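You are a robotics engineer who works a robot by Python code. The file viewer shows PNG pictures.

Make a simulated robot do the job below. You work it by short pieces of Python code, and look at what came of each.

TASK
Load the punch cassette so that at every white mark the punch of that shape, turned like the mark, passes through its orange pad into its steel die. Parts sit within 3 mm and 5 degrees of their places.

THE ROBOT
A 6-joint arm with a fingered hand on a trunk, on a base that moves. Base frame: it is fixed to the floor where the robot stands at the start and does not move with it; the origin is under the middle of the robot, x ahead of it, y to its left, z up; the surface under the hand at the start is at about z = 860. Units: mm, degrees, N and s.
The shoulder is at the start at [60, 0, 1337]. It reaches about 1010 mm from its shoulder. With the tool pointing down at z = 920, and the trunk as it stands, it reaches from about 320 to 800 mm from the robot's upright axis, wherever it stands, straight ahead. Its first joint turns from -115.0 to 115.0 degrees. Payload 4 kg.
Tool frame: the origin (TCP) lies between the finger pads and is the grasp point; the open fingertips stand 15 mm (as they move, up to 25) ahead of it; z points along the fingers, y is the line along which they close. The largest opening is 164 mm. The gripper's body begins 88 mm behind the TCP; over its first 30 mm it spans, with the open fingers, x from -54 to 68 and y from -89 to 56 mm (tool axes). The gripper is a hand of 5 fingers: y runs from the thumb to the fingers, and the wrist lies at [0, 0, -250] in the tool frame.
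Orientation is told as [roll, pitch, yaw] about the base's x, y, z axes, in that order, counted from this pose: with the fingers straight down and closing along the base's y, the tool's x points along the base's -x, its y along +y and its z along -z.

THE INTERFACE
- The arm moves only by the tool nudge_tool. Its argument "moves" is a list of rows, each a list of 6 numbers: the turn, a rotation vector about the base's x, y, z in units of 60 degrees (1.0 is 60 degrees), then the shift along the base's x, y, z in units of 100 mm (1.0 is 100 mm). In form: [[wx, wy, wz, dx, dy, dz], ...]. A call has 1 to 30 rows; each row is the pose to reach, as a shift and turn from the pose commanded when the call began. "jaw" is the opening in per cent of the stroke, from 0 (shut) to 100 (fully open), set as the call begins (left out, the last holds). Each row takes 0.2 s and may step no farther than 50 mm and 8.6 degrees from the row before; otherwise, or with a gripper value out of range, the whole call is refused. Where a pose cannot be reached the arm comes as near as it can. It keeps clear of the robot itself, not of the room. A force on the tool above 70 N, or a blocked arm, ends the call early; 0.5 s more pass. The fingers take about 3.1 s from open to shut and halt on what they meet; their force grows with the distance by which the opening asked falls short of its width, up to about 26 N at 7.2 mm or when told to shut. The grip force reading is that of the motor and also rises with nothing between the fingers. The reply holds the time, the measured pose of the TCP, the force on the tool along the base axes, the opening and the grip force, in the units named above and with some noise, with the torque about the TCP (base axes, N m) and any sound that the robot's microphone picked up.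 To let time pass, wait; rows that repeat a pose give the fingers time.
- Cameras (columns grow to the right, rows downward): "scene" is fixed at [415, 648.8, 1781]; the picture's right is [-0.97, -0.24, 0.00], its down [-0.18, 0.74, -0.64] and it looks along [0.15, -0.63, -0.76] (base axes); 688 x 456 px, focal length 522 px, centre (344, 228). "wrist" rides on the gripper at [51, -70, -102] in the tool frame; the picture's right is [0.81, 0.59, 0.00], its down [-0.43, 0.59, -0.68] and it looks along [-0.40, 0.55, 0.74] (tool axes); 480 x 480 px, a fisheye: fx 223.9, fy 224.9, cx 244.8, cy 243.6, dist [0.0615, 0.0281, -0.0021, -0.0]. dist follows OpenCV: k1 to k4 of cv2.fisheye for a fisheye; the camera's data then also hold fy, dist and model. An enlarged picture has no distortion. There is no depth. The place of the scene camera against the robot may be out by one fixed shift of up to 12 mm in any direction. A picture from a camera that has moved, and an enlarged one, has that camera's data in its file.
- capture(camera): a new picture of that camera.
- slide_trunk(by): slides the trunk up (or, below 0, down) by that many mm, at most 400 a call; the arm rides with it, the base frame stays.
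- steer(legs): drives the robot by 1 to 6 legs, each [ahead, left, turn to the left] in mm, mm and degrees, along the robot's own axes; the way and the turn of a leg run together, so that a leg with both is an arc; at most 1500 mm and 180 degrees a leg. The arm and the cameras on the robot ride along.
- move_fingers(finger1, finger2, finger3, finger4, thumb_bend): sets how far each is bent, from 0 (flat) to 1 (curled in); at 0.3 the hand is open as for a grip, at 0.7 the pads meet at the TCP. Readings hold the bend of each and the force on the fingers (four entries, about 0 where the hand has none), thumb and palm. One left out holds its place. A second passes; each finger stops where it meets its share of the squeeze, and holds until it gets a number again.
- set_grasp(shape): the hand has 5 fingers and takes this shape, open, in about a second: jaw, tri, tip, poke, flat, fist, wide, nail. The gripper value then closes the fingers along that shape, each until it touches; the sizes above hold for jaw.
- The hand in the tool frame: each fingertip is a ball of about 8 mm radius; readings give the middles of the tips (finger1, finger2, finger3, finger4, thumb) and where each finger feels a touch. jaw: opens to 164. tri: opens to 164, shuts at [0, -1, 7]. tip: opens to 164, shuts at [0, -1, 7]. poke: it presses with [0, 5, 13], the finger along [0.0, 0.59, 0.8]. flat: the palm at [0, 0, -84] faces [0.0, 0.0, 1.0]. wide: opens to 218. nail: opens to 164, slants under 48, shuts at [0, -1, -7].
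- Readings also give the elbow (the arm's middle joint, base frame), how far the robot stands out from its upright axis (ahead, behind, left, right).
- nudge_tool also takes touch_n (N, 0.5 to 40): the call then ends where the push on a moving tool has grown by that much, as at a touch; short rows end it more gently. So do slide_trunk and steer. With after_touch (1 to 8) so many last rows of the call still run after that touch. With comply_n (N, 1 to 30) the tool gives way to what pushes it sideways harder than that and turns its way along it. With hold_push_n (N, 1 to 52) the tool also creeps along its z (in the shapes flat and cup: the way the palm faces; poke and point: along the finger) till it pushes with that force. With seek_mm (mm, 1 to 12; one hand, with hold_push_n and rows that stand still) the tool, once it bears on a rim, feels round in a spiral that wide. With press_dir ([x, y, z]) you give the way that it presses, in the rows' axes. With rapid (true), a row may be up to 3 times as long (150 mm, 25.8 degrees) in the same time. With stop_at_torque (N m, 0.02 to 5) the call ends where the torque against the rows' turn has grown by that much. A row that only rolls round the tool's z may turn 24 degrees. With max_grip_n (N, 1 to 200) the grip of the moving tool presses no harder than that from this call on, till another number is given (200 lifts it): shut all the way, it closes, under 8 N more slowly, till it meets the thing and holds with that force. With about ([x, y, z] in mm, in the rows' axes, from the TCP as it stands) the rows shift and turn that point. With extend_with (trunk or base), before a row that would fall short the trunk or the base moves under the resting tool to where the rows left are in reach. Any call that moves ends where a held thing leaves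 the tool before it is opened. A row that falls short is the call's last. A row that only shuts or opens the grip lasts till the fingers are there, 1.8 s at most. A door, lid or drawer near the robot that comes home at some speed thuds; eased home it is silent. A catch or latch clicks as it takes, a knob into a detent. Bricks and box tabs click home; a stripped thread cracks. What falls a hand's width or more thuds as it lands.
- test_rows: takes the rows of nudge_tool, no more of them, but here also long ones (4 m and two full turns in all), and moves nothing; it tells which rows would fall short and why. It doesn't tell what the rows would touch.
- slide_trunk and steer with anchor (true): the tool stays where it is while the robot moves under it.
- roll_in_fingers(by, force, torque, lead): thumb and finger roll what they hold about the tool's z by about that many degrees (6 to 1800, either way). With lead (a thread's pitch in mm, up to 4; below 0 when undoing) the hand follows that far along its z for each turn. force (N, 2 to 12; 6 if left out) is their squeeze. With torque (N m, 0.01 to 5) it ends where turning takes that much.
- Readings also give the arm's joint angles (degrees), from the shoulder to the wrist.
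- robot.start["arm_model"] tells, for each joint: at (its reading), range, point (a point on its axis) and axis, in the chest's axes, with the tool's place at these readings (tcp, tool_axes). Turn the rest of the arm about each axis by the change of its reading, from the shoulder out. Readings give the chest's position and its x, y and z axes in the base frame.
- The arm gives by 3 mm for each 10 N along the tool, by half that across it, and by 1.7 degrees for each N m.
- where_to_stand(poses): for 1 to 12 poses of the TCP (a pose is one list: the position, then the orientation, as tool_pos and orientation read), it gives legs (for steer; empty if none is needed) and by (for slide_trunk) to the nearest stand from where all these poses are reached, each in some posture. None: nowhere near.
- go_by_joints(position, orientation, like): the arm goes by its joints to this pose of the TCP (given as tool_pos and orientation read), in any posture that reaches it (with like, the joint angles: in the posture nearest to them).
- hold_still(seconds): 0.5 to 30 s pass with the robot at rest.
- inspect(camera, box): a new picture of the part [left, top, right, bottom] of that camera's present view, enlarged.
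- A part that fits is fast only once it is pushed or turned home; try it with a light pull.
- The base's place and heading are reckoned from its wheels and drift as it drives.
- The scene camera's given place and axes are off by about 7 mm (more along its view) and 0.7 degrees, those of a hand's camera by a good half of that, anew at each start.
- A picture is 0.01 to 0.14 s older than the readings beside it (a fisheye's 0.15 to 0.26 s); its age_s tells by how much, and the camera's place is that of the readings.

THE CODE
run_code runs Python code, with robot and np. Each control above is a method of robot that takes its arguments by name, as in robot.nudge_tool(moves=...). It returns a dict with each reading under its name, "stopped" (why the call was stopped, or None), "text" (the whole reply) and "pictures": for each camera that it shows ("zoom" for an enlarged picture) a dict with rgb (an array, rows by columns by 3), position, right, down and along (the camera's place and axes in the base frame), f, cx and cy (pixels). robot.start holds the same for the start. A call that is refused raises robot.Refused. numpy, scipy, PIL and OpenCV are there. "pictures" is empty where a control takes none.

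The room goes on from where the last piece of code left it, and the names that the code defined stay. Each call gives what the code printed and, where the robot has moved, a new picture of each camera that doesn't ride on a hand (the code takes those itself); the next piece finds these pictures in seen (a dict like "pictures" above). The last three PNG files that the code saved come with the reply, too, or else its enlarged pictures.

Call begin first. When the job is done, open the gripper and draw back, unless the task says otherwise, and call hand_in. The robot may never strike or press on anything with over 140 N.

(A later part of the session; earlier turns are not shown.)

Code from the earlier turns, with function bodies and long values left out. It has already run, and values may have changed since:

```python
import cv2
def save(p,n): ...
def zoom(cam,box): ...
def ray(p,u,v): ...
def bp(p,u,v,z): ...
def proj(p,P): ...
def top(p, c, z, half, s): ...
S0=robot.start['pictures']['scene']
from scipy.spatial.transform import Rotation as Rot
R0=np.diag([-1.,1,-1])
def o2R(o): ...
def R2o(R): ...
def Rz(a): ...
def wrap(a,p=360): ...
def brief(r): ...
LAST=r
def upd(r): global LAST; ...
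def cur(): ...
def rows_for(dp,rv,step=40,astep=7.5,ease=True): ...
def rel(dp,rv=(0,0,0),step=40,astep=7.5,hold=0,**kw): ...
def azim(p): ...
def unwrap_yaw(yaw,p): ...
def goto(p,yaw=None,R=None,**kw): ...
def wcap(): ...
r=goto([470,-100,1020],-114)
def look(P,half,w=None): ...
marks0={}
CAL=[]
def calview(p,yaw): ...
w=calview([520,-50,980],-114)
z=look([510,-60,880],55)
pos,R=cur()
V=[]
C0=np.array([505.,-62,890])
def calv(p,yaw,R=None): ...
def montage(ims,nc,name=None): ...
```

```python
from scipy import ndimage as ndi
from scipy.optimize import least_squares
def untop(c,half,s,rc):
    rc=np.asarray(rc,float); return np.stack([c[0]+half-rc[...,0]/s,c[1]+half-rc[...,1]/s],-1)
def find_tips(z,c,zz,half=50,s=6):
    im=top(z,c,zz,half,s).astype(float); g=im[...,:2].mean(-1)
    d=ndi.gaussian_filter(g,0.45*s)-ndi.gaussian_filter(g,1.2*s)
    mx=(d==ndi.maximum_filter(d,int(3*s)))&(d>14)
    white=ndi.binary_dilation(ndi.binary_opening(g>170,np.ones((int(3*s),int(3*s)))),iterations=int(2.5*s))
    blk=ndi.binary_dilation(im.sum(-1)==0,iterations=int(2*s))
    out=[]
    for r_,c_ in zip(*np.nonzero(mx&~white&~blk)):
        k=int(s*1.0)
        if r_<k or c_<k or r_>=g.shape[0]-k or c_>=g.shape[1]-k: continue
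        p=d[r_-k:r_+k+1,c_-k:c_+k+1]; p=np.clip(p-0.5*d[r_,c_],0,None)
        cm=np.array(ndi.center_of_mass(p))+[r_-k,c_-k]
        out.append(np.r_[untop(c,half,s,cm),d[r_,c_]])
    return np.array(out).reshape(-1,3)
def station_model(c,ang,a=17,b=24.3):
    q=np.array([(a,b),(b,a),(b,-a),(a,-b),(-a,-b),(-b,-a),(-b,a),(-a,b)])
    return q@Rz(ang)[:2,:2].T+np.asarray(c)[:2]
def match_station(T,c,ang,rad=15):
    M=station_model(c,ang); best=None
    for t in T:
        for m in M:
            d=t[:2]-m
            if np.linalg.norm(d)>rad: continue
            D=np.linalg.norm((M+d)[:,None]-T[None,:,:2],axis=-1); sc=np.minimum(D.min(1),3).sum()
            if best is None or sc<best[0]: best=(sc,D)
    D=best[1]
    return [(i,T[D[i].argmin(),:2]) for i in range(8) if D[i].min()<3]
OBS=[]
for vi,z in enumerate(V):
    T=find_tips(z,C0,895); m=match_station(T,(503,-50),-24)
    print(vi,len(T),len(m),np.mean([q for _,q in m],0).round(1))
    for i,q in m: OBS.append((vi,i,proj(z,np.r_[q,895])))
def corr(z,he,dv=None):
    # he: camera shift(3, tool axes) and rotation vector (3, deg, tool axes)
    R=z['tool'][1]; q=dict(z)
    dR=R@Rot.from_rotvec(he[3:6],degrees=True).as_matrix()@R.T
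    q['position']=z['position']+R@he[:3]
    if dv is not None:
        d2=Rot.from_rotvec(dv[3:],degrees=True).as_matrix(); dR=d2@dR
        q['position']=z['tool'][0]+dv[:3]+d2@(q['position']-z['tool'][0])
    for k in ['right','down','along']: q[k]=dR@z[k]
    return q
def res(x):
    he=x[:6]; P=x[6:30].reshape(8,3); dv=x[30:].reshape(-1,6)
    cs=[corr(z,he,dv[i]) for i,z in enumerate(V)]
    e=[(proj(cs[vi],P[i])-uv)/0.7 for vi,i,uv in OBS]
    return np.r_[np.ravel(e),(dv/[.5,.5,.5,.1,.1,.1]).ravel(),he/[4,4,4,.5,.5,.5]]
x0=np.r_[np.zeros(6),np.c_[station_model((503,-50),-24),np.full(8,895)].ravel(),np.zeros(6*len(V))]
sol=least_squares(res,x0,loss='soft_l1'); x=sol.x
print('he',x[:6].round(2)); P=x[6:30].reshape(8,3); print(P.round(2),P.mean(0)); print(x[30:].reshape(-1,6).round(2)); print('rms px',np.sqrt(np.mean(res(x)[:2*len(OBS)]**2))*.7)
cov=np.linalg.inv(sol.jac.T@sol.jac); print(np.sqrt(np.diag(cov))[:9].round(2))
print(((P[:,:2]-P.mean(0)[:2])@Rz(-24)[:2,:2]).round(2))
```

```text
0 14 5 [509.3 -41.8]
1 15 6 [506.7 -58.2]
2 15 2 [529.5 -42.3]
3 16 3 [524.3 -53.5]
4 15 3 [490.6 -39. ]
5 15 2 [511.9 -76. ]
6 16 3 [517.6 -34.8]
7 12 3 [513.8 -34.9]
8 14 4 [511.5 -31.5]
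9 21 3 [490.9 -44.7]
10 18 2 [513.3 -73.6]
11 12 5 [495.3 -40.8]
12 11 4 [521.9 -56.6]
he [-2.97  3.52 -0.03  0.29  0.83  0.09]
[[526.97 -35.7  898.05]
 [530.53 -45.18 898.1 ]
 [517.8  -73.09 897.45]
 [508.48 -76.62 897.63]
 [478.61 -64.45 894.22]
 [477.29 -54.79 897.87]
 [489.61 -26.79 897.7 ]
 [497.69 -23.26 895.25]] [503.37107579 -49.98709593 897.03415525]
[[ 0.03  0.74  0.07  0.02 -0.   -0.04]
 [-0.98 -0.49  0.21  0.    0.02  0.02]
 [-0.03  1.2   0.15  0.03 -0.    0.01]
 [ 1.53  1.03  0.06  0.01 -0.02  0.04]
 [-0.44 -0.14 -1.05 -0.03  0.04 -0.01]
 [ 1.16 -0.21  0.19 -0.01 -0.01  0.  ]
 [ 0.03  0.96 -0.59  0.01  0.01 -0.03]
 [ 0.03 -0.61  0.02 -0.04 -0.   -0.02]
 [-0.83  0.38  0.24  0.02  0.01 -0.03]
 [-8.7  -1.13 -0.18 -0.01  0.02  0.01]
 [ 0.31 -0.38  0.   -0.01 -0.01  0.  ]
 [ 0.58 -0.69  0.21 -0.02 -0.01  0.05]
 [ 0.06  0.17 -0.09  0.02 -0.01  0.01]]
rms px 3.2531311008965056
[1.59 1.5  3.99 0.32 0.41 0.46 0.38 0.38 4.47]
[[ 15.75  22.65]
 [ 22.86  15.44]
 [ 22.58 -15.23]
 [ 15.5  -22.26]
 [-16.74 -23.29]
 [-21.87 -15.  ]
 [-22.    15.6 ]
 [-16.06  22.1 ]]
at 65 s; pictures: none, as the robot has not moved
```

```python
def station_model(c,ang,a=15.3,b=22.4):
    q=np.array([(a,b),(b,a),(b,-a),(a,-b),(-a,-b),(-b,-a),(-b,a),(-a,b)])
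    return q@Rz(ang)[:2,:2].T+np.asarray(c)[:2]
OBS=[]
for vi,z in enumerate(V):
    T=find_tips(z,C0,897); m=match_station(T,(503,-50),-24)
    print(vi,len(T),len(m),np.mean([q for _,q in m],0).round(1))
    for i,q in m: OBS.append((vi,i,proj(z,np.r_[q,897])))
x0=np.r_[np.zeros(6),np.c_[station_model((503,-50),-24),np.full(8,897)].ravel(),np.zeros(6*len(V))]
sol=least_squares(res,x0,loss='soft_l1'); x=sol.x
print('he',x[:6].round(2)); P=x[6:30].reshape(8,3); print(P.round(2),P.mean(0)); print(x[30:].reshape(-1,6).round(2)); print('rms px',np.sqrt(np.mean(res(x)[:2*len(OBS)]**2))*.7)
cov=np.linalg.inv(sol.jac.T@sol.jac); print(np.sqrt(np.diag(cov))[:9].round(2))
print(((P[:,:2]-P.mean(0)[:2])@Rz(-24)[:2,:2]).round(2))
```

```text
0 14 8 [502.1 -49.8]
1 15 8 [503.  -50.1]
2 15 8 [503.6 -52.4]
3 16 8 [503.5 -52. ]
4 15 8 [505.4 -50.2]
5 16 8 [501.2 -51.7]
6 16 8 [502.9 -49.8]
7 13 8 [501.7 -48.8]
8 14 8 [504.  -48.2]
9 21 8 [504.9 -46.7]
10 18 8 [504.7 -48.2]
11 12 8 [504.8 -48.4]
12 11 8 [505.2 -49. ]
he [ 1.5   0.21  0.28 -0.23 -0.12  0.21]
[[527.35 -35.05 894.57]
 [531.03 -44.78 894.58]
 [518.34 -73.   894.57]
 [508.6  -76.68 894.6 ]
 [480.38 -63.99 894.59]
 [476.67 -54.23 894.55]
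 [489.36 -26.02 894.54]
 [499.13 -22.33 894.58]] [503.85657128 -49.51082353 894.57058863]
[[ 0.18  0.37 -0.56  0.02  0.    0.  ]
 [-0.37 -0.38 -0.73 -0.02  0.03  0.02]
 [-0.34  0.99  0.16  0.02  0.    0.05]
 [ 0.99  0.44  0.43  0.02 -0.02  0.  ]
 [-0.78 -0.68  0.04 -0.02  0.03 -0.  ]
 [ 1.65  0.04  0.47 -0.01 -0.02  0.02]
 [-0.62  0.64 -0.11  0.01  0.01 -0.06]
 [ 0.55 -0.63  0.06 -0.04 -0.04 -0.01]
 [-0.95 -0.11 -0.25 -0.01  0.03  0.01]
 [ 0.02 -1.17  1.19 -0.03  0.   -0.05]
 [ 0.07  0.16  0.4   0.01 -0.   -0.02]
 [ 0.15 -0.28 -0.85 -0.03 -0.01 -0.01]
 [ 0.14  0.3  -0.15  0.03 -0.01  0.01]]
rms px 0.13508048838694253
[0.83 0.76 4.   0.13 0.13 0.5  0.34 0.32 4.2 ]
[[ 15.58  22.76]
 [ 22.9   15.37]
 [ 22.78 -15.56]
 [ 15.39 -22.89]
 [-15.56 -22.78]
 [-22.92 -15.37]
 [-22.8   15.56]
 [-15.38  22.9 ]]
at 65 s; pictures: none, as the robot has not moved
```

```python
HE=x[:6].copy()
goto([520,-60,1020],-114)
r=upd(robot.set_grasp(shape='jaw')); print(r['fingertips'],r['bend'])
FK=[]
for b in [0.3,0.4,0.45,0.5,0.55,0.6,0.63]:
    r=upd(robot.move_fingers(finger1=b,finger2=b,finger3=b,finger4=b,thumb_bend=0.3)); r=upd(robot.hold_still(seconds=0.7))
    f=np.array(r['fingertips']); FK.append((b,f)); print(b,r['bend'],r['opening'],np.hypot(f[:,0],f[:,1]).round(1),f[:,2],np.degrees(np.arctan2(f[:,1],f[:,0])).round(0))
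print(r['text'])
save(wcap(),'a.png')
```

```text
[[85.8, -27.9, 5.6], [53.0, 72.1, 5.1], [-54.0, 73.1, 5.4], [-84.6, -28.4, 6.8], [-0.5, -90.0, 6.9]] [0.29, 0.3, 0.3, 0.3, 0.28]
0.3 [0.3, 0.3, 0.3, 0.3, 0.3] 91.0 [90.1 89.5 90.9 90.3 90. ] [7.1 5.1 5.4 5.5 6.9] [ -18.   54.  126. -162.  -90.]
0.4 [0.4, 0.4, 0.4, 0.4, 0.31] 80.6 [69.3 69.6 69.  68.5 90. ] [7.  6.3 6.6 5.5 6.9] [ -17.   53.  126. -163.  -90.]
0.45 [0.45, 0.45, 0.45, 0.45, 0.31] 78.8 [59.1 58.6 58.6 60.1 92.6] [7.4 6.  5.8 6.  6.2] [ -17.   54.  126. -162.  -90.]
0.5 [0.5, 0.5, 0.5, 0.5, 0.3] 76.4 [48.4 49.9 49.8 49.2 93.2] [7.  6.7 7.4 5.6 6.8] [ -18.   53.  127. -162.  -90.]
0.55 [0.55, 0.55, 0.55, 0.55, 0.3] 75.1 [38.7 38.6 39.3 39.3 93.2] [7.  6.9 7.2 6.3 6.8] [ -17.   54.  125. -162.  -90.]
0.6 [0.6, 0.6, 0.6, 0.6, 0.3] 74.7 [28.8 28.6 28.2 29.2 93.2] [6.8 7.  7.  7.2 6.8] [ -17.   55.  128. -162.  -90.]
0.63 [0.63, 0.63, 0.63, 0.63, 0.3] 75.2 [21.9 22.1 22.1 21.7 93.2] [7.  6.9 6.7 7.3 6.8] [ -19.   54.  126. -162.  -90.]
time: 81.7
tool_pos: [520.3, -60.1, 1018.8]
orientation: [0.0, -0.2, -114.0]
ft_force: [0.5, 0.2, -0.1]
mean force: [-0.15, -0.31, 0.35]
moment: [-0.02, -0.04, -0.04]
opening: 75.2
grasp_force: 0.0
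shape: fingers
bend: [0.63, 0.63, 0.63, 0.63, 0.3]
finger forces: [0.0, 0.0, 0.1, 0.0, 0.0, 0.0]
fingertips: [[20.7, -7.2, 7.0], [12.9, 18.0, 6.9], [-12.9, 17.9, 6.7], [-20.6, -6.8, 7.3], [-0.7, -93.2, 6.8]]
joint angles: [-2.7, 23.9, 0.0, 138.6, -0.6, 17.5, 3.3]
elbow: [373.1, 0.7, 1644.1]
trunk travel left (down, up): [-865.0, 125.0]
robot x, y, heading: [148.5, 87.2, -24.0]
stands out: [457.0, 331.0, 308.0, 311.0]
chest position: [151.0, 87.7, 1336.7]
chest axes: [[0.9137, -0.4064, -0.0011], [0.4064, 0.9137, -0.0009], [0.0013, 0.0004, 1.0]]
at 82 s; pictures: scene, a.png
```

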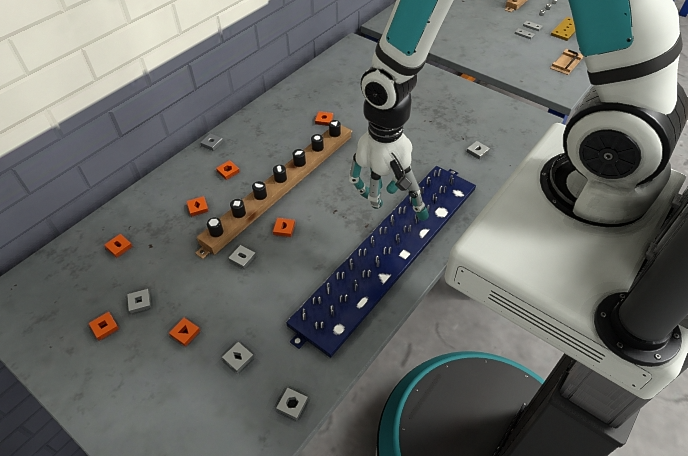

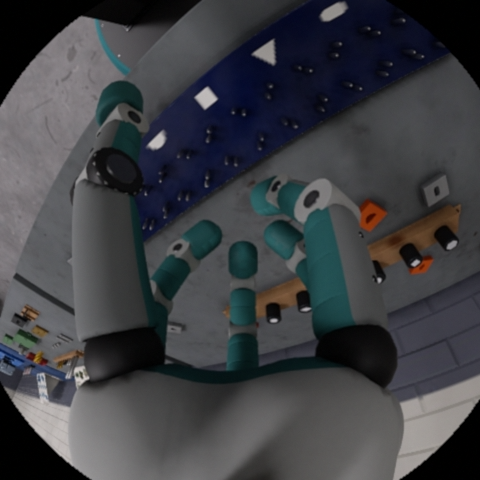

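```python
def bend(r): return float(0.3+(90-r)/205)
r=upd(robot.move_fingers(finger1=0.3,finger2=0.3,finger3=0.3,finger4=0.3,thumb_bend=0.0)); print(r['fingertips'])
def look(P,half,w=None,raw=False):
    w=w or wcap()
    P=np.asarray(P,float)
    pts=np.array([P+[half*np.cos(a),half*np.sin(a),0] for a in np.arange(0,6.28,0.5)])
    uv=proj(w,pts); lo=uv.min(0); hi=uv.max(0); c=(lo+hi)/2; s=max((hi-lo).max()/2,30)
    box=np.clip([c[0]-s,c[1]-s,c[0]+s,c[1]+s],0,480)
    z=zoom('wrist',box.round())
    # tool pose that belongs to this picture's camera data
    Rc=np.stack([z['right'],z['down'],z['along']],1)
    R=Rc@CAMR.T; z['tool']=(z['position']-R@CAMP,R)
    return z if raw else corr(z,HE)
CAMP=np.mean([z['tool'][1].T@(z['position']-z['tool'][0]) for z in V],0)
CAMR=Rot.from_matrix([z['tool'][1].T@np.stack([z['right'],z['down'],z['along']],1) for z in V]).mean().as_matrix()
print(CAMP,np.std([z['tool'][1].T@(z['position']-z['tool'][0]) for z in V],0),CAMR)
ZT=894.6
def fit_station(z,c,ang,zz=None,rad=12):
    zz=zz or ZT
    T=find_tips(z,c,zz); m=match_station(T,c,ang,rad)
    idx=[i for i,_ in m]; Q=np.array([q for _,q in m])
    f=lambda p:(station_model(p[:2],p[2],15.47,22.85)[idx]-Q).ravel()
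    s=least_squares(f,[c[0],c[1],ang],loss='soft_l1',f_scale=0.3)
    return s.x,len(m),np.sqrt(np.mean(s.fun**2))
names=['circ','obl','tri','sq','D','hex','dia']
tdir=Rz(-24.2)@[0,1,0]; ndir=Rz(-24.2)@[1,0,0]
ST={}; SV={}
for i,n in enumerate(names):
    c=np.array([503.9,-49.5,0])+tdir*78*(3-i)
    goto([c[0]+5,c[1]-25,965],-114); upd(robot.hold_still(seconds=0.5))
    w=wcap(); z=look([c[0],c[1],ZT],45,w); p,k,e=fit_station(z,c,-24.2); ST[n]=p
    m=np.r_[p[:2],875]-ndir*50
    zm=look(m,25,w); SV[n]=(z,zm,m)
    print(n,p.round(2),k,round(e,2))
montage([top(SV[n][1],SV[n][2],875,22,8) for n in names],4,'a.png')
```

```text
[[66.9, -21.4, 11.4], [42.0, 57.4, 11.4], [-41.7, 58.0, 11.8], [-67.7, -21.8, 11.4], [0.2, -122.1, -14.1]]
[  51.17027807  -69.93603874 -102.02897835] [1.20946143 1.24998845 0.72061307] [[ 8.08958197e-01 -4.32426748e-01 -3.98238300e-01]
 [ 5.87866089e-01  5.95417584e-01  5.47623375e-01]
 [ 3.11091322e-04 -6.77115210e-01  7.35876957e-01]]
circ [593.2  153.7  -24.24] 8 0.1
obl [564.02  84.68 -24.11] 8 0.06
tri [533.94  18.52 -24.23] 8 0.07
sq [504.26 -49.49 -24.23] 8 0.02
D [ 472.24 -118.23  -24.23] 8 0.12
hex [ 443.33 -184.64  -24.16] 8 0.05
dia [ 412.62 -251.77  -24.35] 8 0.09
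at 94 s; pictures: scene, a.png
```

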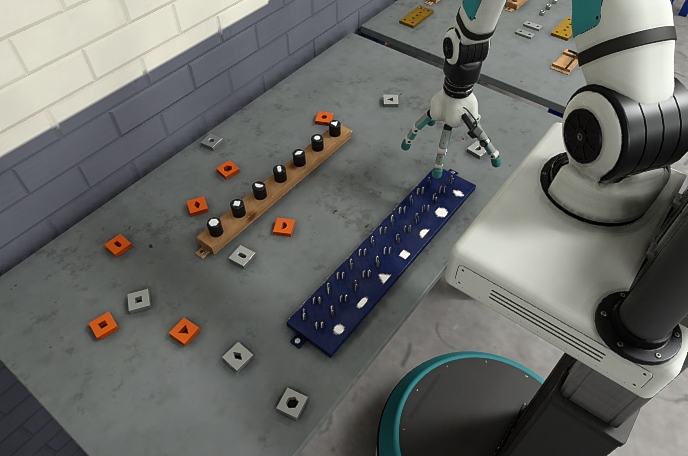

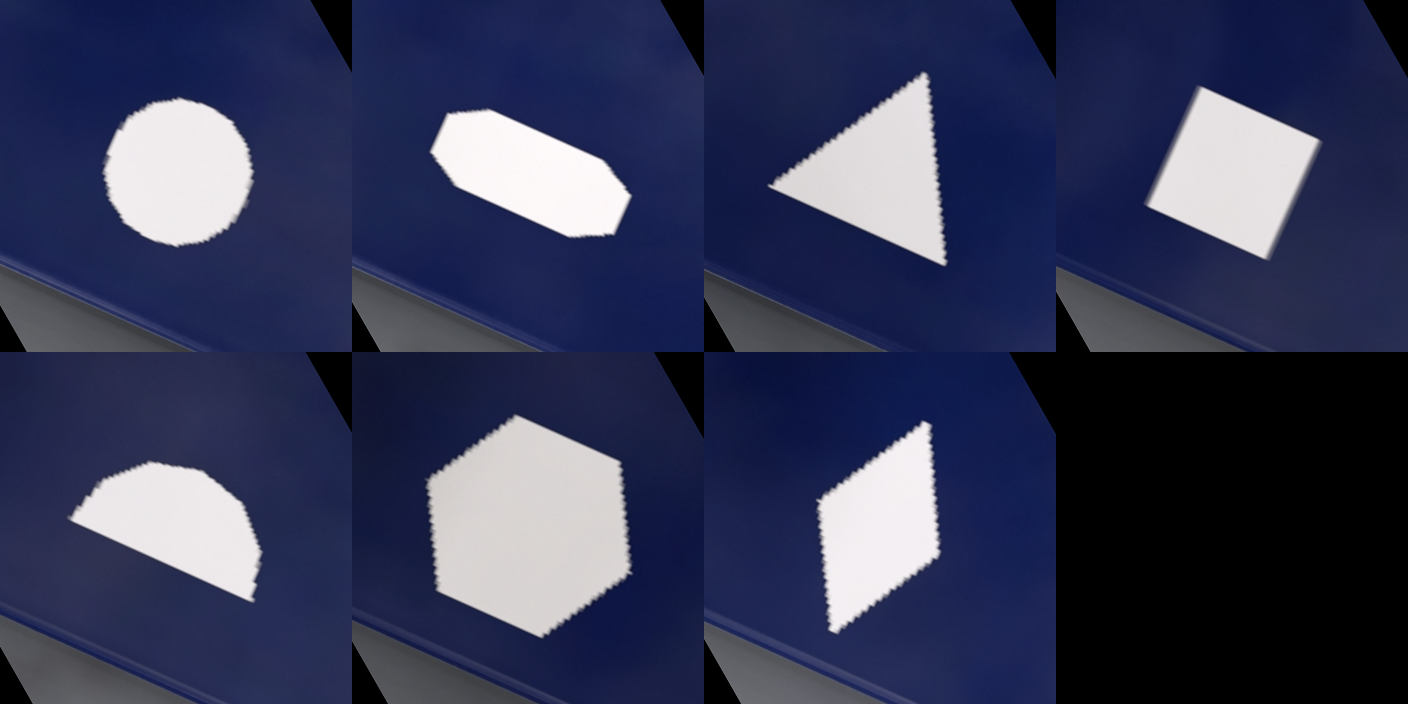

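```python
for i in range(4):
    w=wcap(); print(w['position'],w['along'], robot.hold_still(seconds=0.5)['tool_pos'])
c=np.array([327,-441,872.])
PV=[]
for yaw in [-135,-45,-225]:
    goto([c[0],c[1],950],yaw); upd(robot.hold_still(seconds=0.5))
    z=look(c,45); PV.append(z)
montage([z['rgb'] for z in PV]+[top(z,c,872,40,6) for z in PV],3,'a.png')
```

```text
[ 369.4 -211.9 1066.8] [ 0.3407 -0.5881 -0.7336] [412.1, -286.5, 965.2]
[ 369.4 -211.9 1066.8] [ 0.3406 -0.5881 -0.7336] [412.1, -286.5, 965.2]
[ 369.4 -211.9 1066.8] [ 0.3406 -0.5881 -0.7336] [412.1, -286.5, 965.2]
[ 369.4 -211.9 1066.8] [ 0.3406 -0.5881 -0.7336] [412.1, -286.5, 965.2]
at 108 s; pictures: scene, a.png
```

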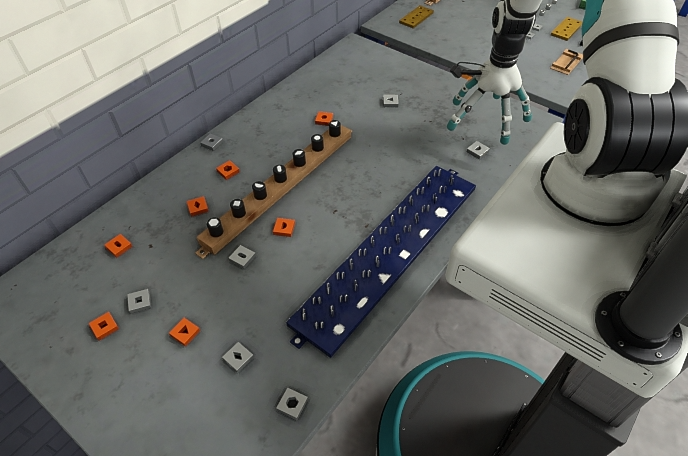

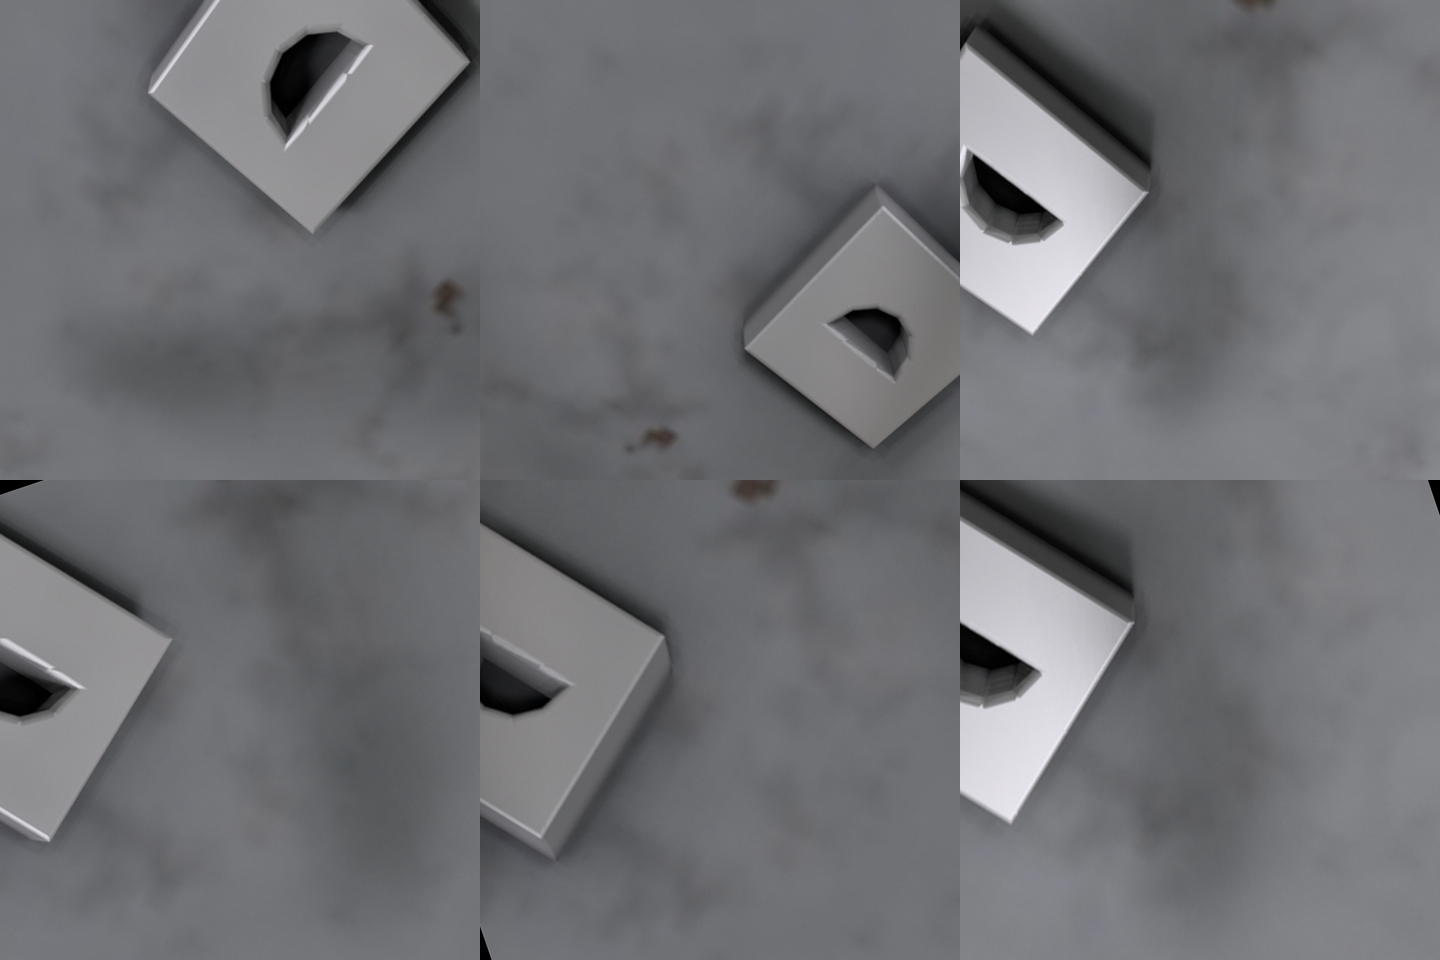

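```python
from scipy.optimize import minimize
def gradimg(z,c,zz,half,s,sig=0.35,maskteal=True):
    im=top(z,c,zz,half,s).astype(np.float32)
    L=np.log(im+25)
    gx=np.stack([-ndi.gaussian_filter(L[...,k],sig*s,order=(1,0))*s for k in range(3)],-1)
    gy=np.stack([-ndi.gaussian_filter(L[...,k],sig*s,order=(0,1))*s for k in range(3)],-1)
    bad=im.sum(-1)==0
    if maskteal: bad|=ndi.binary_opening((im[...,1]>im[...,0]*1.25+8)&(im[...,1]>im[...,2]*0.85),iterations=2)
    bad=ndi.binary_dilation(bad,iterations=int(s))
    gx[bad]=0; gy[bad]=0
    return im,gx,gy
def poly_samples(Vv,step=1.0,m=0.06):
    P=[];N=[]
    for a,b in zip(Vv,np.roll(Vv,-1,0)):
        L=np.linalg.norm(b-a); k=max(2,int(L/step)); t=np.linspace(m,1-m,k)[:,None]
        P.append(a+(b-a)*t); d=(b-a)/L; N.append(np.tile([d[1],-d[0]],(k,1)))
    return np.vstack(P),np.vstack(N)
def sqv(h): return np.array([(h,h),(-h,h),(-h,-h),(h,-h)],float)
def escore(G,c,half,s,PN,x,y,a):
    _,gx,gy=G; R=Rz(a)[:2,:2]; P=PN[0]@R.T+[x,y]; N=PN[1]@R.T
    rc=[(c[0]+half-P[:,0])*s,(c[1]+half-P[:,1])*s]
    v=np.stack([ndi.map_coordinates(gx[...,k],rc,order=1)*N[:,0]+ndi.map_coordinates(gy[...,k],rc,order=1)*N[:,1] for k in range(3)],-1)
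    return np.sqrt(np.sqrt((v**2).mean(-1))+1e-4).mean()
def coarse_poly(G,c,half,s,Vv,angs,rad):
    _,gx,gy=G; best=(-1,)
    for a in angs:
        W=Vv@Rz(a)[:2,:2].T; tot=0
        for p,q in zip(W,np.roll(W,-1,0)):
            d=(q-p)/np.linalg.norm(q-p); nrm=[d[1],-d[0]]
            E=np.sqrt(np.sqrt(((gx*nrm[0]+gy*nrm[1])**2).mean(-1))).astype(np.float32)
            k=int(np.abs(W).max()*s)+3; K=np.zeros((2*k+1,2*k+1),np.float32)
            cv2.line(K,(int(round(k-p[1]*s)),int(round(k-p[0]*s))),(int(round(k-q[1]*s)),int(round(k-q[0]*s))),1,1)
            K*=np.linalg.norm(q-p)/K.sum()
            tot=tot+cv2.filter2D(E,-1,K,borderType=cv2.BORDER_CONSTANT)
        n=tot.shape[0]; rr,cc=np.mgrid[:n,:n]; tot[np.hypot(rr-half*s,cc-half*s)>rad*s]=0
        i=np.unravel_index(tot.argmax(),tot.shape)
        if tot[i]>best[0]: best=(tot[i],*untop(c,half,s,i),a)
    return best[1:]
def fit_poly(z,c,zz,Vv,angs,rad=12,half=None,free=False):
    half=half or int(np.linalg.norm(Vv,axis=1).max()+rad+3)
    G=gradimg(z,c,zz,half,2,0.6); p0=coarse_poly(G,c,half,2,Vv,angs,rad)
    G=gradimg(z,c,zz,half,6,0.35); PN=poly_samples(Vv)
    if free:
        f=lambda p:-escore(G,c,half,6,(PN[0]*(1+p[3]/20),PN[1]),*p[:3]); x0=np.r_[p0,0]
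    else:
        f=lambda p:-escore(G,c,half,6,PN,*p); x0=np.array(p0,float)
    o=minimize(f,x0,method='Nelder-Mead',options=dict(initial_simplex=np.vstack([x0,x0+np.eye(len(x0))*0.5]),xatol=0.01,fatol=1e-5))
    return o.x,-o.fun
def draw(z,c,zz,half,s,polys=(),pts=(),txt=None):
    im=top(z,c,zz,half,s).copy()
    px=lambda P:np.stack([(c[1]+half-P[...,1])*s,(c[0]+half-P[...,0])*s],-1)
    for W in polys: cv2.polylines(im,[(px(np.asarray(W))*16).round().astype(np.int32)],True,(0,255,0),1,cv2.LINE_AA,4)
    for q in pts: cv2.drawMarker(im,tuple(int(round(t)) for t in px(np.asarray(q))),(255,0,255),cv2.MARKER_CROSS,9,1)
    if txt: cv2.putText(im,txt,(4,16),0,0.55,(255,255,0),1)
    return im
def place2(Vv,p): return Vv@Rz(p[2])[:2,:2].T+p[:2]
c=np.array([333,-404,872.])
PV=[]
for yaw in [-225,-135,-45]:
    goto([c[0],c[1],935],yaw); upd(robot.hold_still(seconds=0.5))
    z=look(c,40); PV.append(z)
for zz in [874,872,870,868]:
    print(zz,[np.r_[fit_poly(z,c,zz,sqv(19.6),np.arange(-45,45,2),free=True)[0]].round(2).tolist() for z in PV])
ims=[]
for z in PV:
    p,sc=fit_poly(z,c,871,sqv(19.6),np.arange(-45,45,2)); ims.append(draw(z,c,871,35,7,[place2(sqv(19.6),p)]))
montage(ims,3,'a.png')
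```

```text
874 [[336.71, -402.06, -31.4, -0.3], [334.67, -401.21, -31.39, -0.13], [332.39, -403.85, -31.3, -0.06]]
872 [[335.66, -402.18, -31.4, -0.05], [334.83, -402.22, -31.39, 0.12], [333.43, -403.69, -31.31, 0.19]]
870 [[334.62, -402.31, -31.4, 0.19], [335.0, -403.22, -31.39, 0.36], [334.48, -403.54, -31.29, 0.43]]
868 [[333.58, -402.43, -31.37, 0.43], [335.15, -404.23, -31.38, 0.61], [335.52, -403.38, -31.3, 0.68]]
at 116 s; pictures: scene, a.png
```

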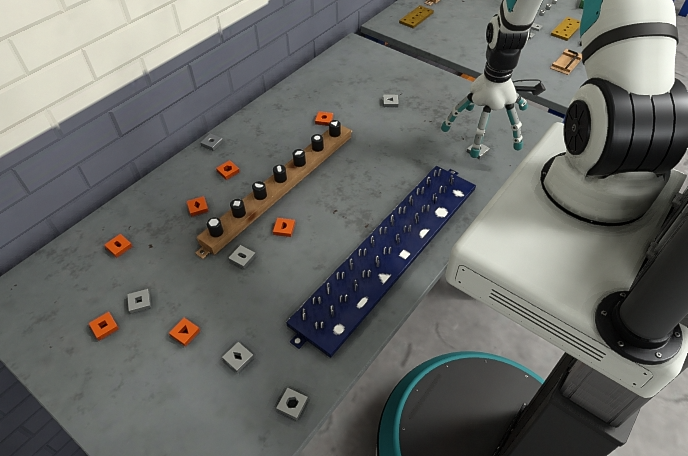

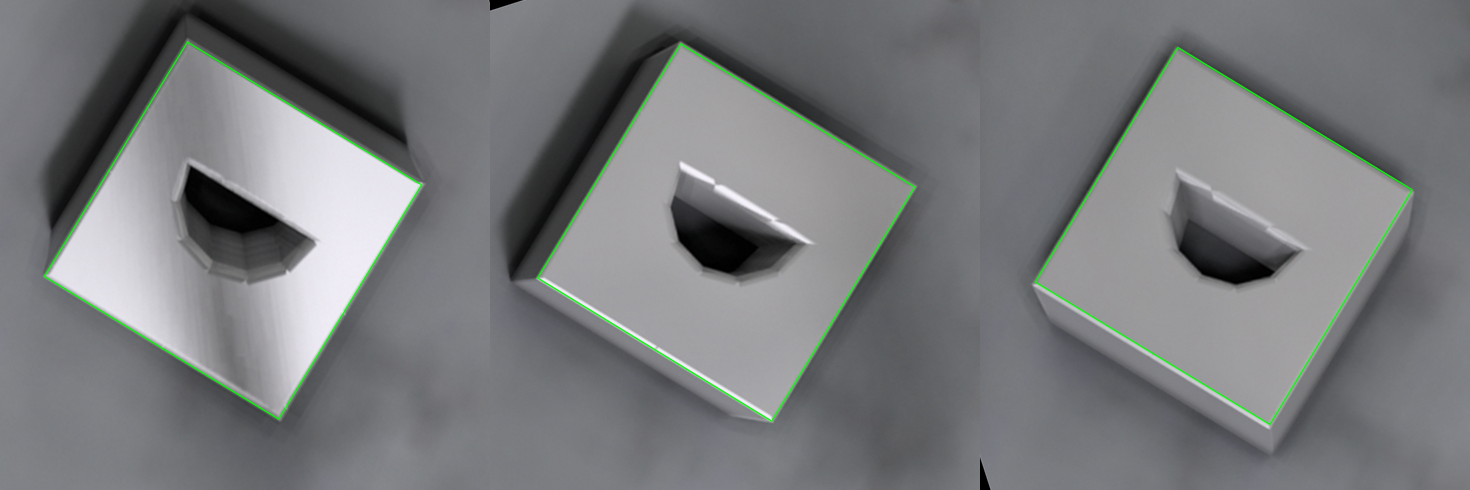

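```python
SOFF=11.5; RA,RB=22.3,36.6   # finger1/4 and finger2/3 radii in touch with a 40 mm plate
def fingers(d,thumb=0.0,wait=0.6):
    r=upd(robot.move_fingers(finger1=bend(RA+d/0.891),finger4=bend(RA+d/0.891),finger2=bend(RB+d/0.988),finger3=bend(RB+d/0.988),thumb_bend=thumb))
    if wait: r=upd(robot.hold_still(seconds=wait))
    return r
def frad(r=None):
    f=np.array((r or LAST)['fingertips']); return np.hypot(f[:4,0],f[:4,1]).round(1),f[:4,2]
def ydir(yaw): return Rz(yaw)@[0,1,0]
pc=np.array([334.7,-403.0,0]); th=-31.37
yaw=-76.4
r=fingers(7,wait=1.5); print(frad())
tp=pc-SOFF*ydir(yaw)
goto([tp[0],tp[1],905],yaw); upd(robot.hold_still(seconds=0.5)); brief(LAST)
w=wcap(); save(w,'a.png')
z=look([pc[0],pc[1],870],40,w)
p,sc=fit_poly(z,pc,870,sqv(19.9),th+np.arange(-6,7,2),rad=5); print(p,sc)
pos,R=z['tool']; print(pos,R.T@(np.r_[p[:2],870]-pos))
save(draw(z,pc,870,40,7,[place2(sqv(19.9),p)]),'b.png')
```

```text
(array([30.9, 45.4, 45.4, 30.7]), array([5.9, 7.1, 7.4, 6.1]))
t 121.2 pos [324.6, -407.0, 904.7] ori [0.3, 0.3, -76.1] F [-0.5, -0.6, -0.2] open 99.8 gf 0.0 stop None
[ 334.72138363 -404.07782286  -31.02057567] 0.6051016282473964
[ 324.44285663 -407.68797838  904.90346954] [ 0.74943036 10.62229779 34.98289604]
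at 121 s; pictures: scene, a.png, b.png
```

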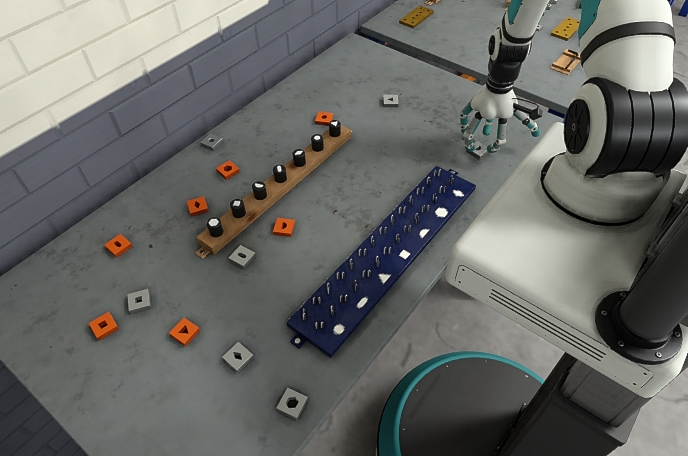

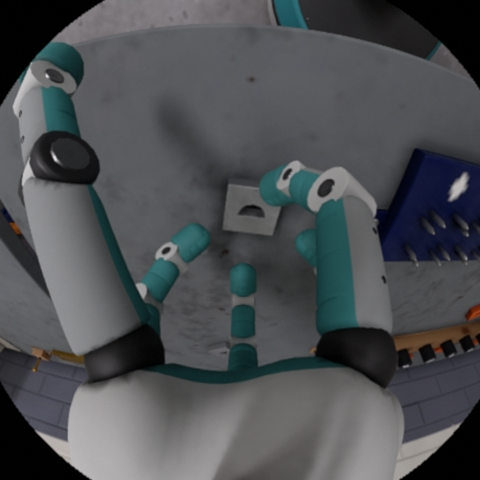

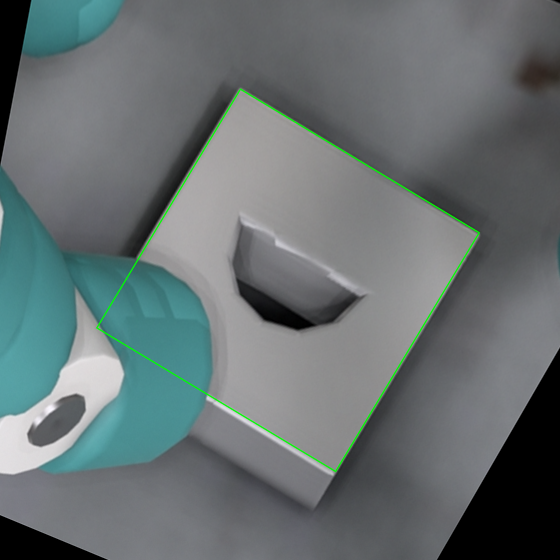

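```python
r=rel([0,0,-20],step=10); brief(r)
r=rel([0,0,-16],step=1.5,touch_n=3); brief(r); print(r['text'])
r=upd(robot.hold_still(seconds=1)); brief(r); print(r['finger forces'],frad())
save(wcap(),'a.png')
```

```text
t 122.1 pos [325.8, -406.5, 885.3] ori [0.3, 0.5, -75.9] F [0.0, 0.0, -0.7] open 99.8 gf 0.1 stop None
STOP: stopped in row 8: the force on the tool changed by as much as was asked; the commanded pose now lies on the row's line, as far along as the tool got
t 124.2 pos [323.5, -405.7, 876.3] ori [0.3, 0.3, -76.0] F [-0.7, -0.2, 0.1] open 99.8 gf 0.1 stop stopped in row 8: the force on the tool changed by as much as was asked; the commanded pose now lies on the row's line, as far along as the tool got
time: 124.2
tool_pos: [323.5, -405.7, 876.3]
orientation: [0.3, 0.3, -76.0]
ft_force: [-0.7, -0.2, 0.1]
moment: [-0.01, 0.01, -0.02]
opening: 99.8
grasp_force: 0.1
shape: fingers
bend: [0.59, 0.52, 0.53, 0.59, 0.0]
finger forces: [0.0, 0.0, 0.1, 0.0, 0.1, 0.0]
fingertips: [[29.0, -10.8, 5.9], [27.1, 36.4, 7.1], [-25.3, 36.1, 5.7], [-29.1, -9.9, 6.1], [-0.3, -118.9, -12.9]]
joint angles: [51.9, 56.9, 0.0, 104.3, 1.1, 19.1, -90.8]
elbow: [282.7, -245.4, 1495.0]
joints allow a turn about the tool's z of: [260.0, -80.0]
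trunk travel left (down, up): [-865.0, 125.0]
robot x, y, heading: [148.5, 87.2, -24.0]
stands out: [441.0, 331.0, 308.0, 466.0]
chest position: [151.8, 86.0, 1337.6]
chest axes: [[0.9137, -0.4065, -0.001], [0.4065, 0.9137, 0.0009], [0.0006, -0.0013, 1.0]]
stopped in row 8: the force on the tool changed by as much as was asked; the commanded pose now lies on the row's line, as far along as the tool got
t 125.2 pos [324.1, -406.4, 875.2] ori [0.3, 0.4, -76.1] F [0.3, 0.0, 0.5] open 99.8 gf 0.0 stop None
[0.0, 0.0, 0.1, 0.1, 0.1, 0.0] (array([30.9, 45.4, 45.9, 30.7]), array([5.9, 7.1, 6.9, 6.1]))
at 125 s; pictures: scene, a.png
```

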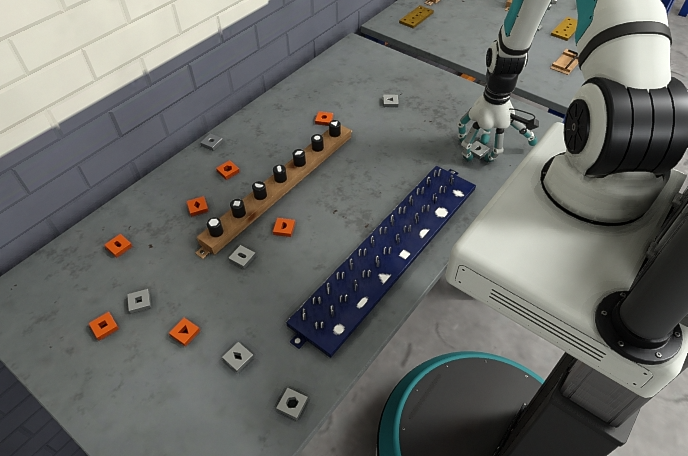

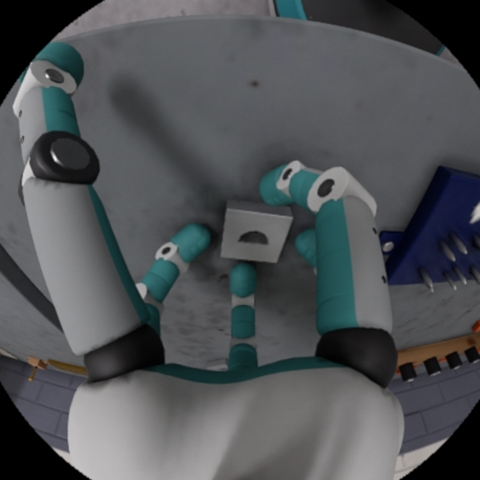

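```python
def inhand(z):
    # camera data in the hand frame H (origin TCP, z up, y = tool y)
    pos,R=z['tool']; M=R0@R.T; q=dict(z)
    q['position']=M@(z['position']-pos)
    for k in ['right','down','along']: q[k]=M@z[k]
    return q
def hlook(ch,half):
    upd_=cur(); P=upd_[0]+upd_[1]@R0@np.asarray(ch,float)
    return look(P,half)
def held_plate(ztop=-5,show=None,h=19.9):
    c=np.array([0,SOFF,ztop]); z=hlook(c,42); q=inhand(z)
    p,sc=fit_poly(q,c,ztop,sqv(h),45+np.arange(-8,9,2),rad=7,free=True)
    k=1+p[3]/20; cam=q['position']
    P=cam+(np.r_[p[:2],ztop]-cam)/k
    im=draw(q,c,ztop,40,7,[place2(sqv(h*k),p)])
    if show: save(im,show)
    return P,p[2],sc,z,im
P,a,sc,z,im0=held_plate(); print('before',P.round(2),a,sc)
r=rel([0,0,1],hold=1)
r=fingers(1.5); print(frad(),r['finger forces'])
r=fingers(-4); print(frad(),r['finger forces']); print(r['text'])
P,a,sc,z,im1=held_plate(); print('after',P.round(2),a,sc)
montage([im0,im1],2,'a.png')
```

```text
before [-1.97  9.81 -4.22] 44.836916267244824 0.844184218722286
(array([25.1, 40. , 38.2, 25. ]), array([6. , 7.8, 7.5, 5.8])) [0.0, 0.1, 0.1, 0.1, 0.0, 0.0]
(array([19.3, 35.4, 34.8, 18.9]), array([7.2, 6.8, 7.6, 6.4])) [4.9, 3.1, 3.0, 5.7, 0.0, 0.0]
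time: 129.2
tool_pos: [326.1, -405.8, 876.0]
orientation: [0.2, 0.4, -76.1]
ft_force: [1.0, -0.2, -0.4]
mean force: [0.4, -0.23, -0.29]
moment: [0.0, -0.04, 0.01]
opening: 101.0
grasp_force: 7.9
shape: fingers
bend: [0.64, 0.57, 0.57, 0.64, 0.0]
finger forces: [4.9, 3.1, 3.0, 5.7, 0.0, 0.0]
fingertips: [[18.4, -5.8, 7.2], [21.2, 28.3, 6.8], [-20.6, 28.0, 7.6], [-18.0, -5.9, 6.4], [-0.3, -118.9, -12.9]]
touch: [[14.0, -2.6, 6.6], [15.8, 25.0, 6.4], [-15.8, 24.2, 6.6], [-13.6, -1.5, 6.3], -]
joint angles: [51.9, 56.7, 0.0, 104.5, 1.1, 19.1, -90.8]
elbow: [282.0, -244.1, 1499.9]
trunk travel left (down, up): [-865.0, 125.0]
robot x, y, heading: [148.5, 87.2, -24.0]
stands out: [434.0, 331.0, 308.0, 465.0]
chest position: [151.9, 86.0, 1337.6]
chest axes: [[0.9137, -0.4064, -0.0011], [0.4064, 0.9137, 0.0009], [0.0006, -0.0013, 1.0]]
after [-0.53 11.44 -5.56] 45.22048463690642 0.38842551939221054
at 129 s; pictures: scene, a.png
```

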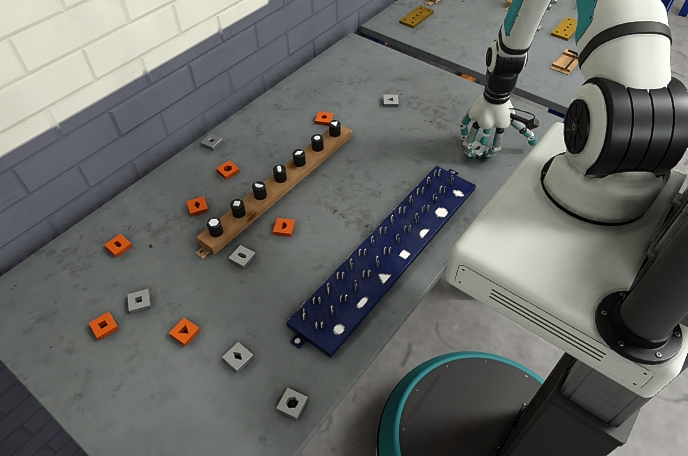

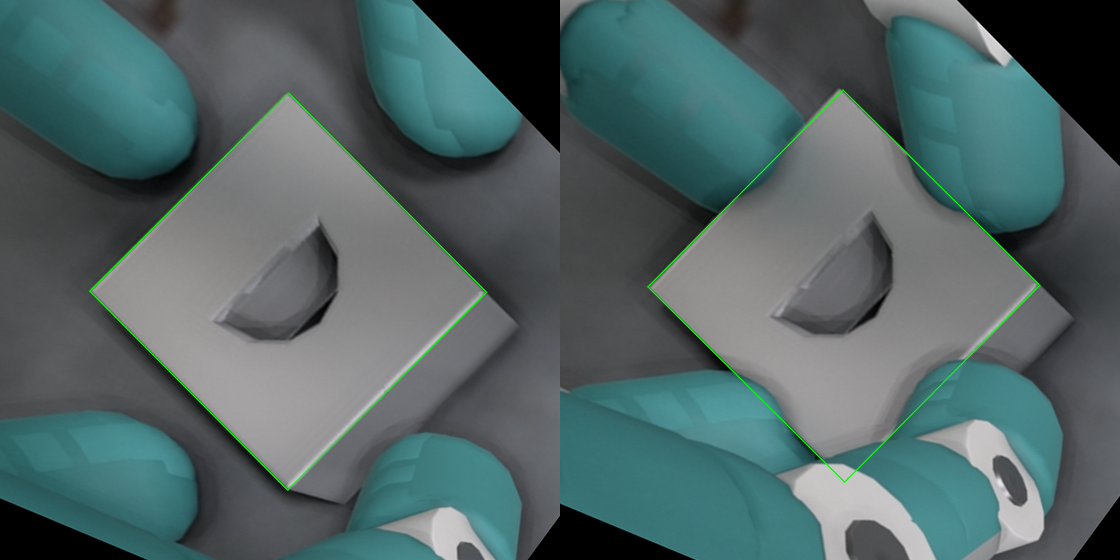

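```python
r=rel([0,0,15],step=5,hold=3); brief(r); print(r['finger forces'],r.get('mean force'))
P,a,sc,z,im0=held_plate(); print(P.round(2),a,sc)
r=rel([0,0,60],step=15,hold=3); brief(r); print(r['finger forces'],r.get('mean force'))
P,a,sc,z,im1=held_plate(); print(P.round(2),a,sc)
montage([im0,im1],2,'a.png')
```

```text
t 130.6 pos [326.1, -405.7, 892.4] ori [0.2, 0.4, -76.1] F [0.1, -0.6, -0.8] open 101.0 gf 8.5 stop None
[4.9, 2.8, 3.0, 5.7, 0.0, 0.0] [-0.33, 0.16, -1.32]
[ 0.53 12.54 -7.17] 46.85389675985728 0.33011797906497886
t 132.1 pos [324.0, -406.1, 952.3] ori [0.3, 0.3, -76.1] F [-1.1, 0.2, -0.8] open 101.0 gf 8.2 stop None
[4.9, 2.8, 2.9, 5.5, 0.1, 0.1] [0.24, 0.27, -1.02]
[-0.31 11.09 -5.89] 47.126603444379434 0.2287698949282555
at 132 s; pictures: scene, a.png
```

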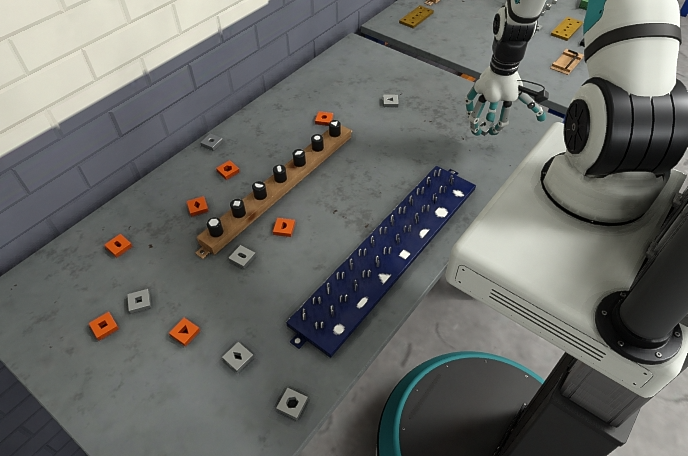

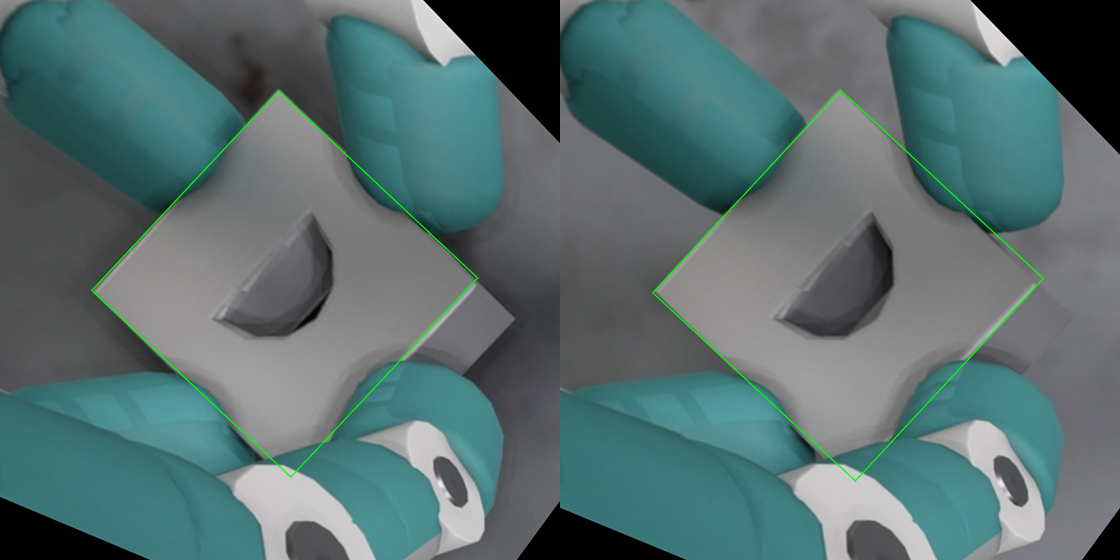

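```python
CAS=np.array([503.4,-49.6,-24.15])
def stc(n,cas=None):
    cas=CAS if cas is None else cas
    return np.r_[cas[:2],0]+Rz(cas[2])@[0,74*(3-names.index(n)),0]
def allpins(cas):
    return np.vstack([station_model(stc(n,cas),cas[2],15.47,22.85) for n in names])
c=stc('D'); yaw=-249.15
goto([400,-280,960],-160,step=30,astep=6)
tp=c-SOFF*ydir(yaw)
goto([tp[0],tp[1],960],yaw,step=30,astep=6)
goto([tp[0],tp[1],925],yaw,step=15); upd(robot.hold_still(seconds=0.5)); brief(LAST); print(LAST['finger forces'],LAST['joint angles'])
w=wcap(); save(w,'a.png')
z=look([c[0],c[1],ZT],75,w)
T=find_tips(z,c,ZT,half=90)
save(draw(z,c,ZT,90,5,pts=allpins(CAS)),'b.png')
P,a,sc,z,im1=held_plate(show='c.png'); print(P.round(2),a,sc)
```

```text
t 141.0 pos [484.9, -111.7, 925.7] ori [0.1, 0.0, 110.8] F [-0.3, -1.1, -0.6] open 100.9 gf 7.9 stop None
[4.8, 3.0, 3.1, 5.5, 0.0, 0.0] [8.2, 41.2, 0.0, 134.9, -1.0, 3.9, 128.2]
[ 1.09 14.21 -8.36] 44.28509943311251 0.39995557114632935
at 141 s; pictures: scene, a.png, b.png, c.png
```

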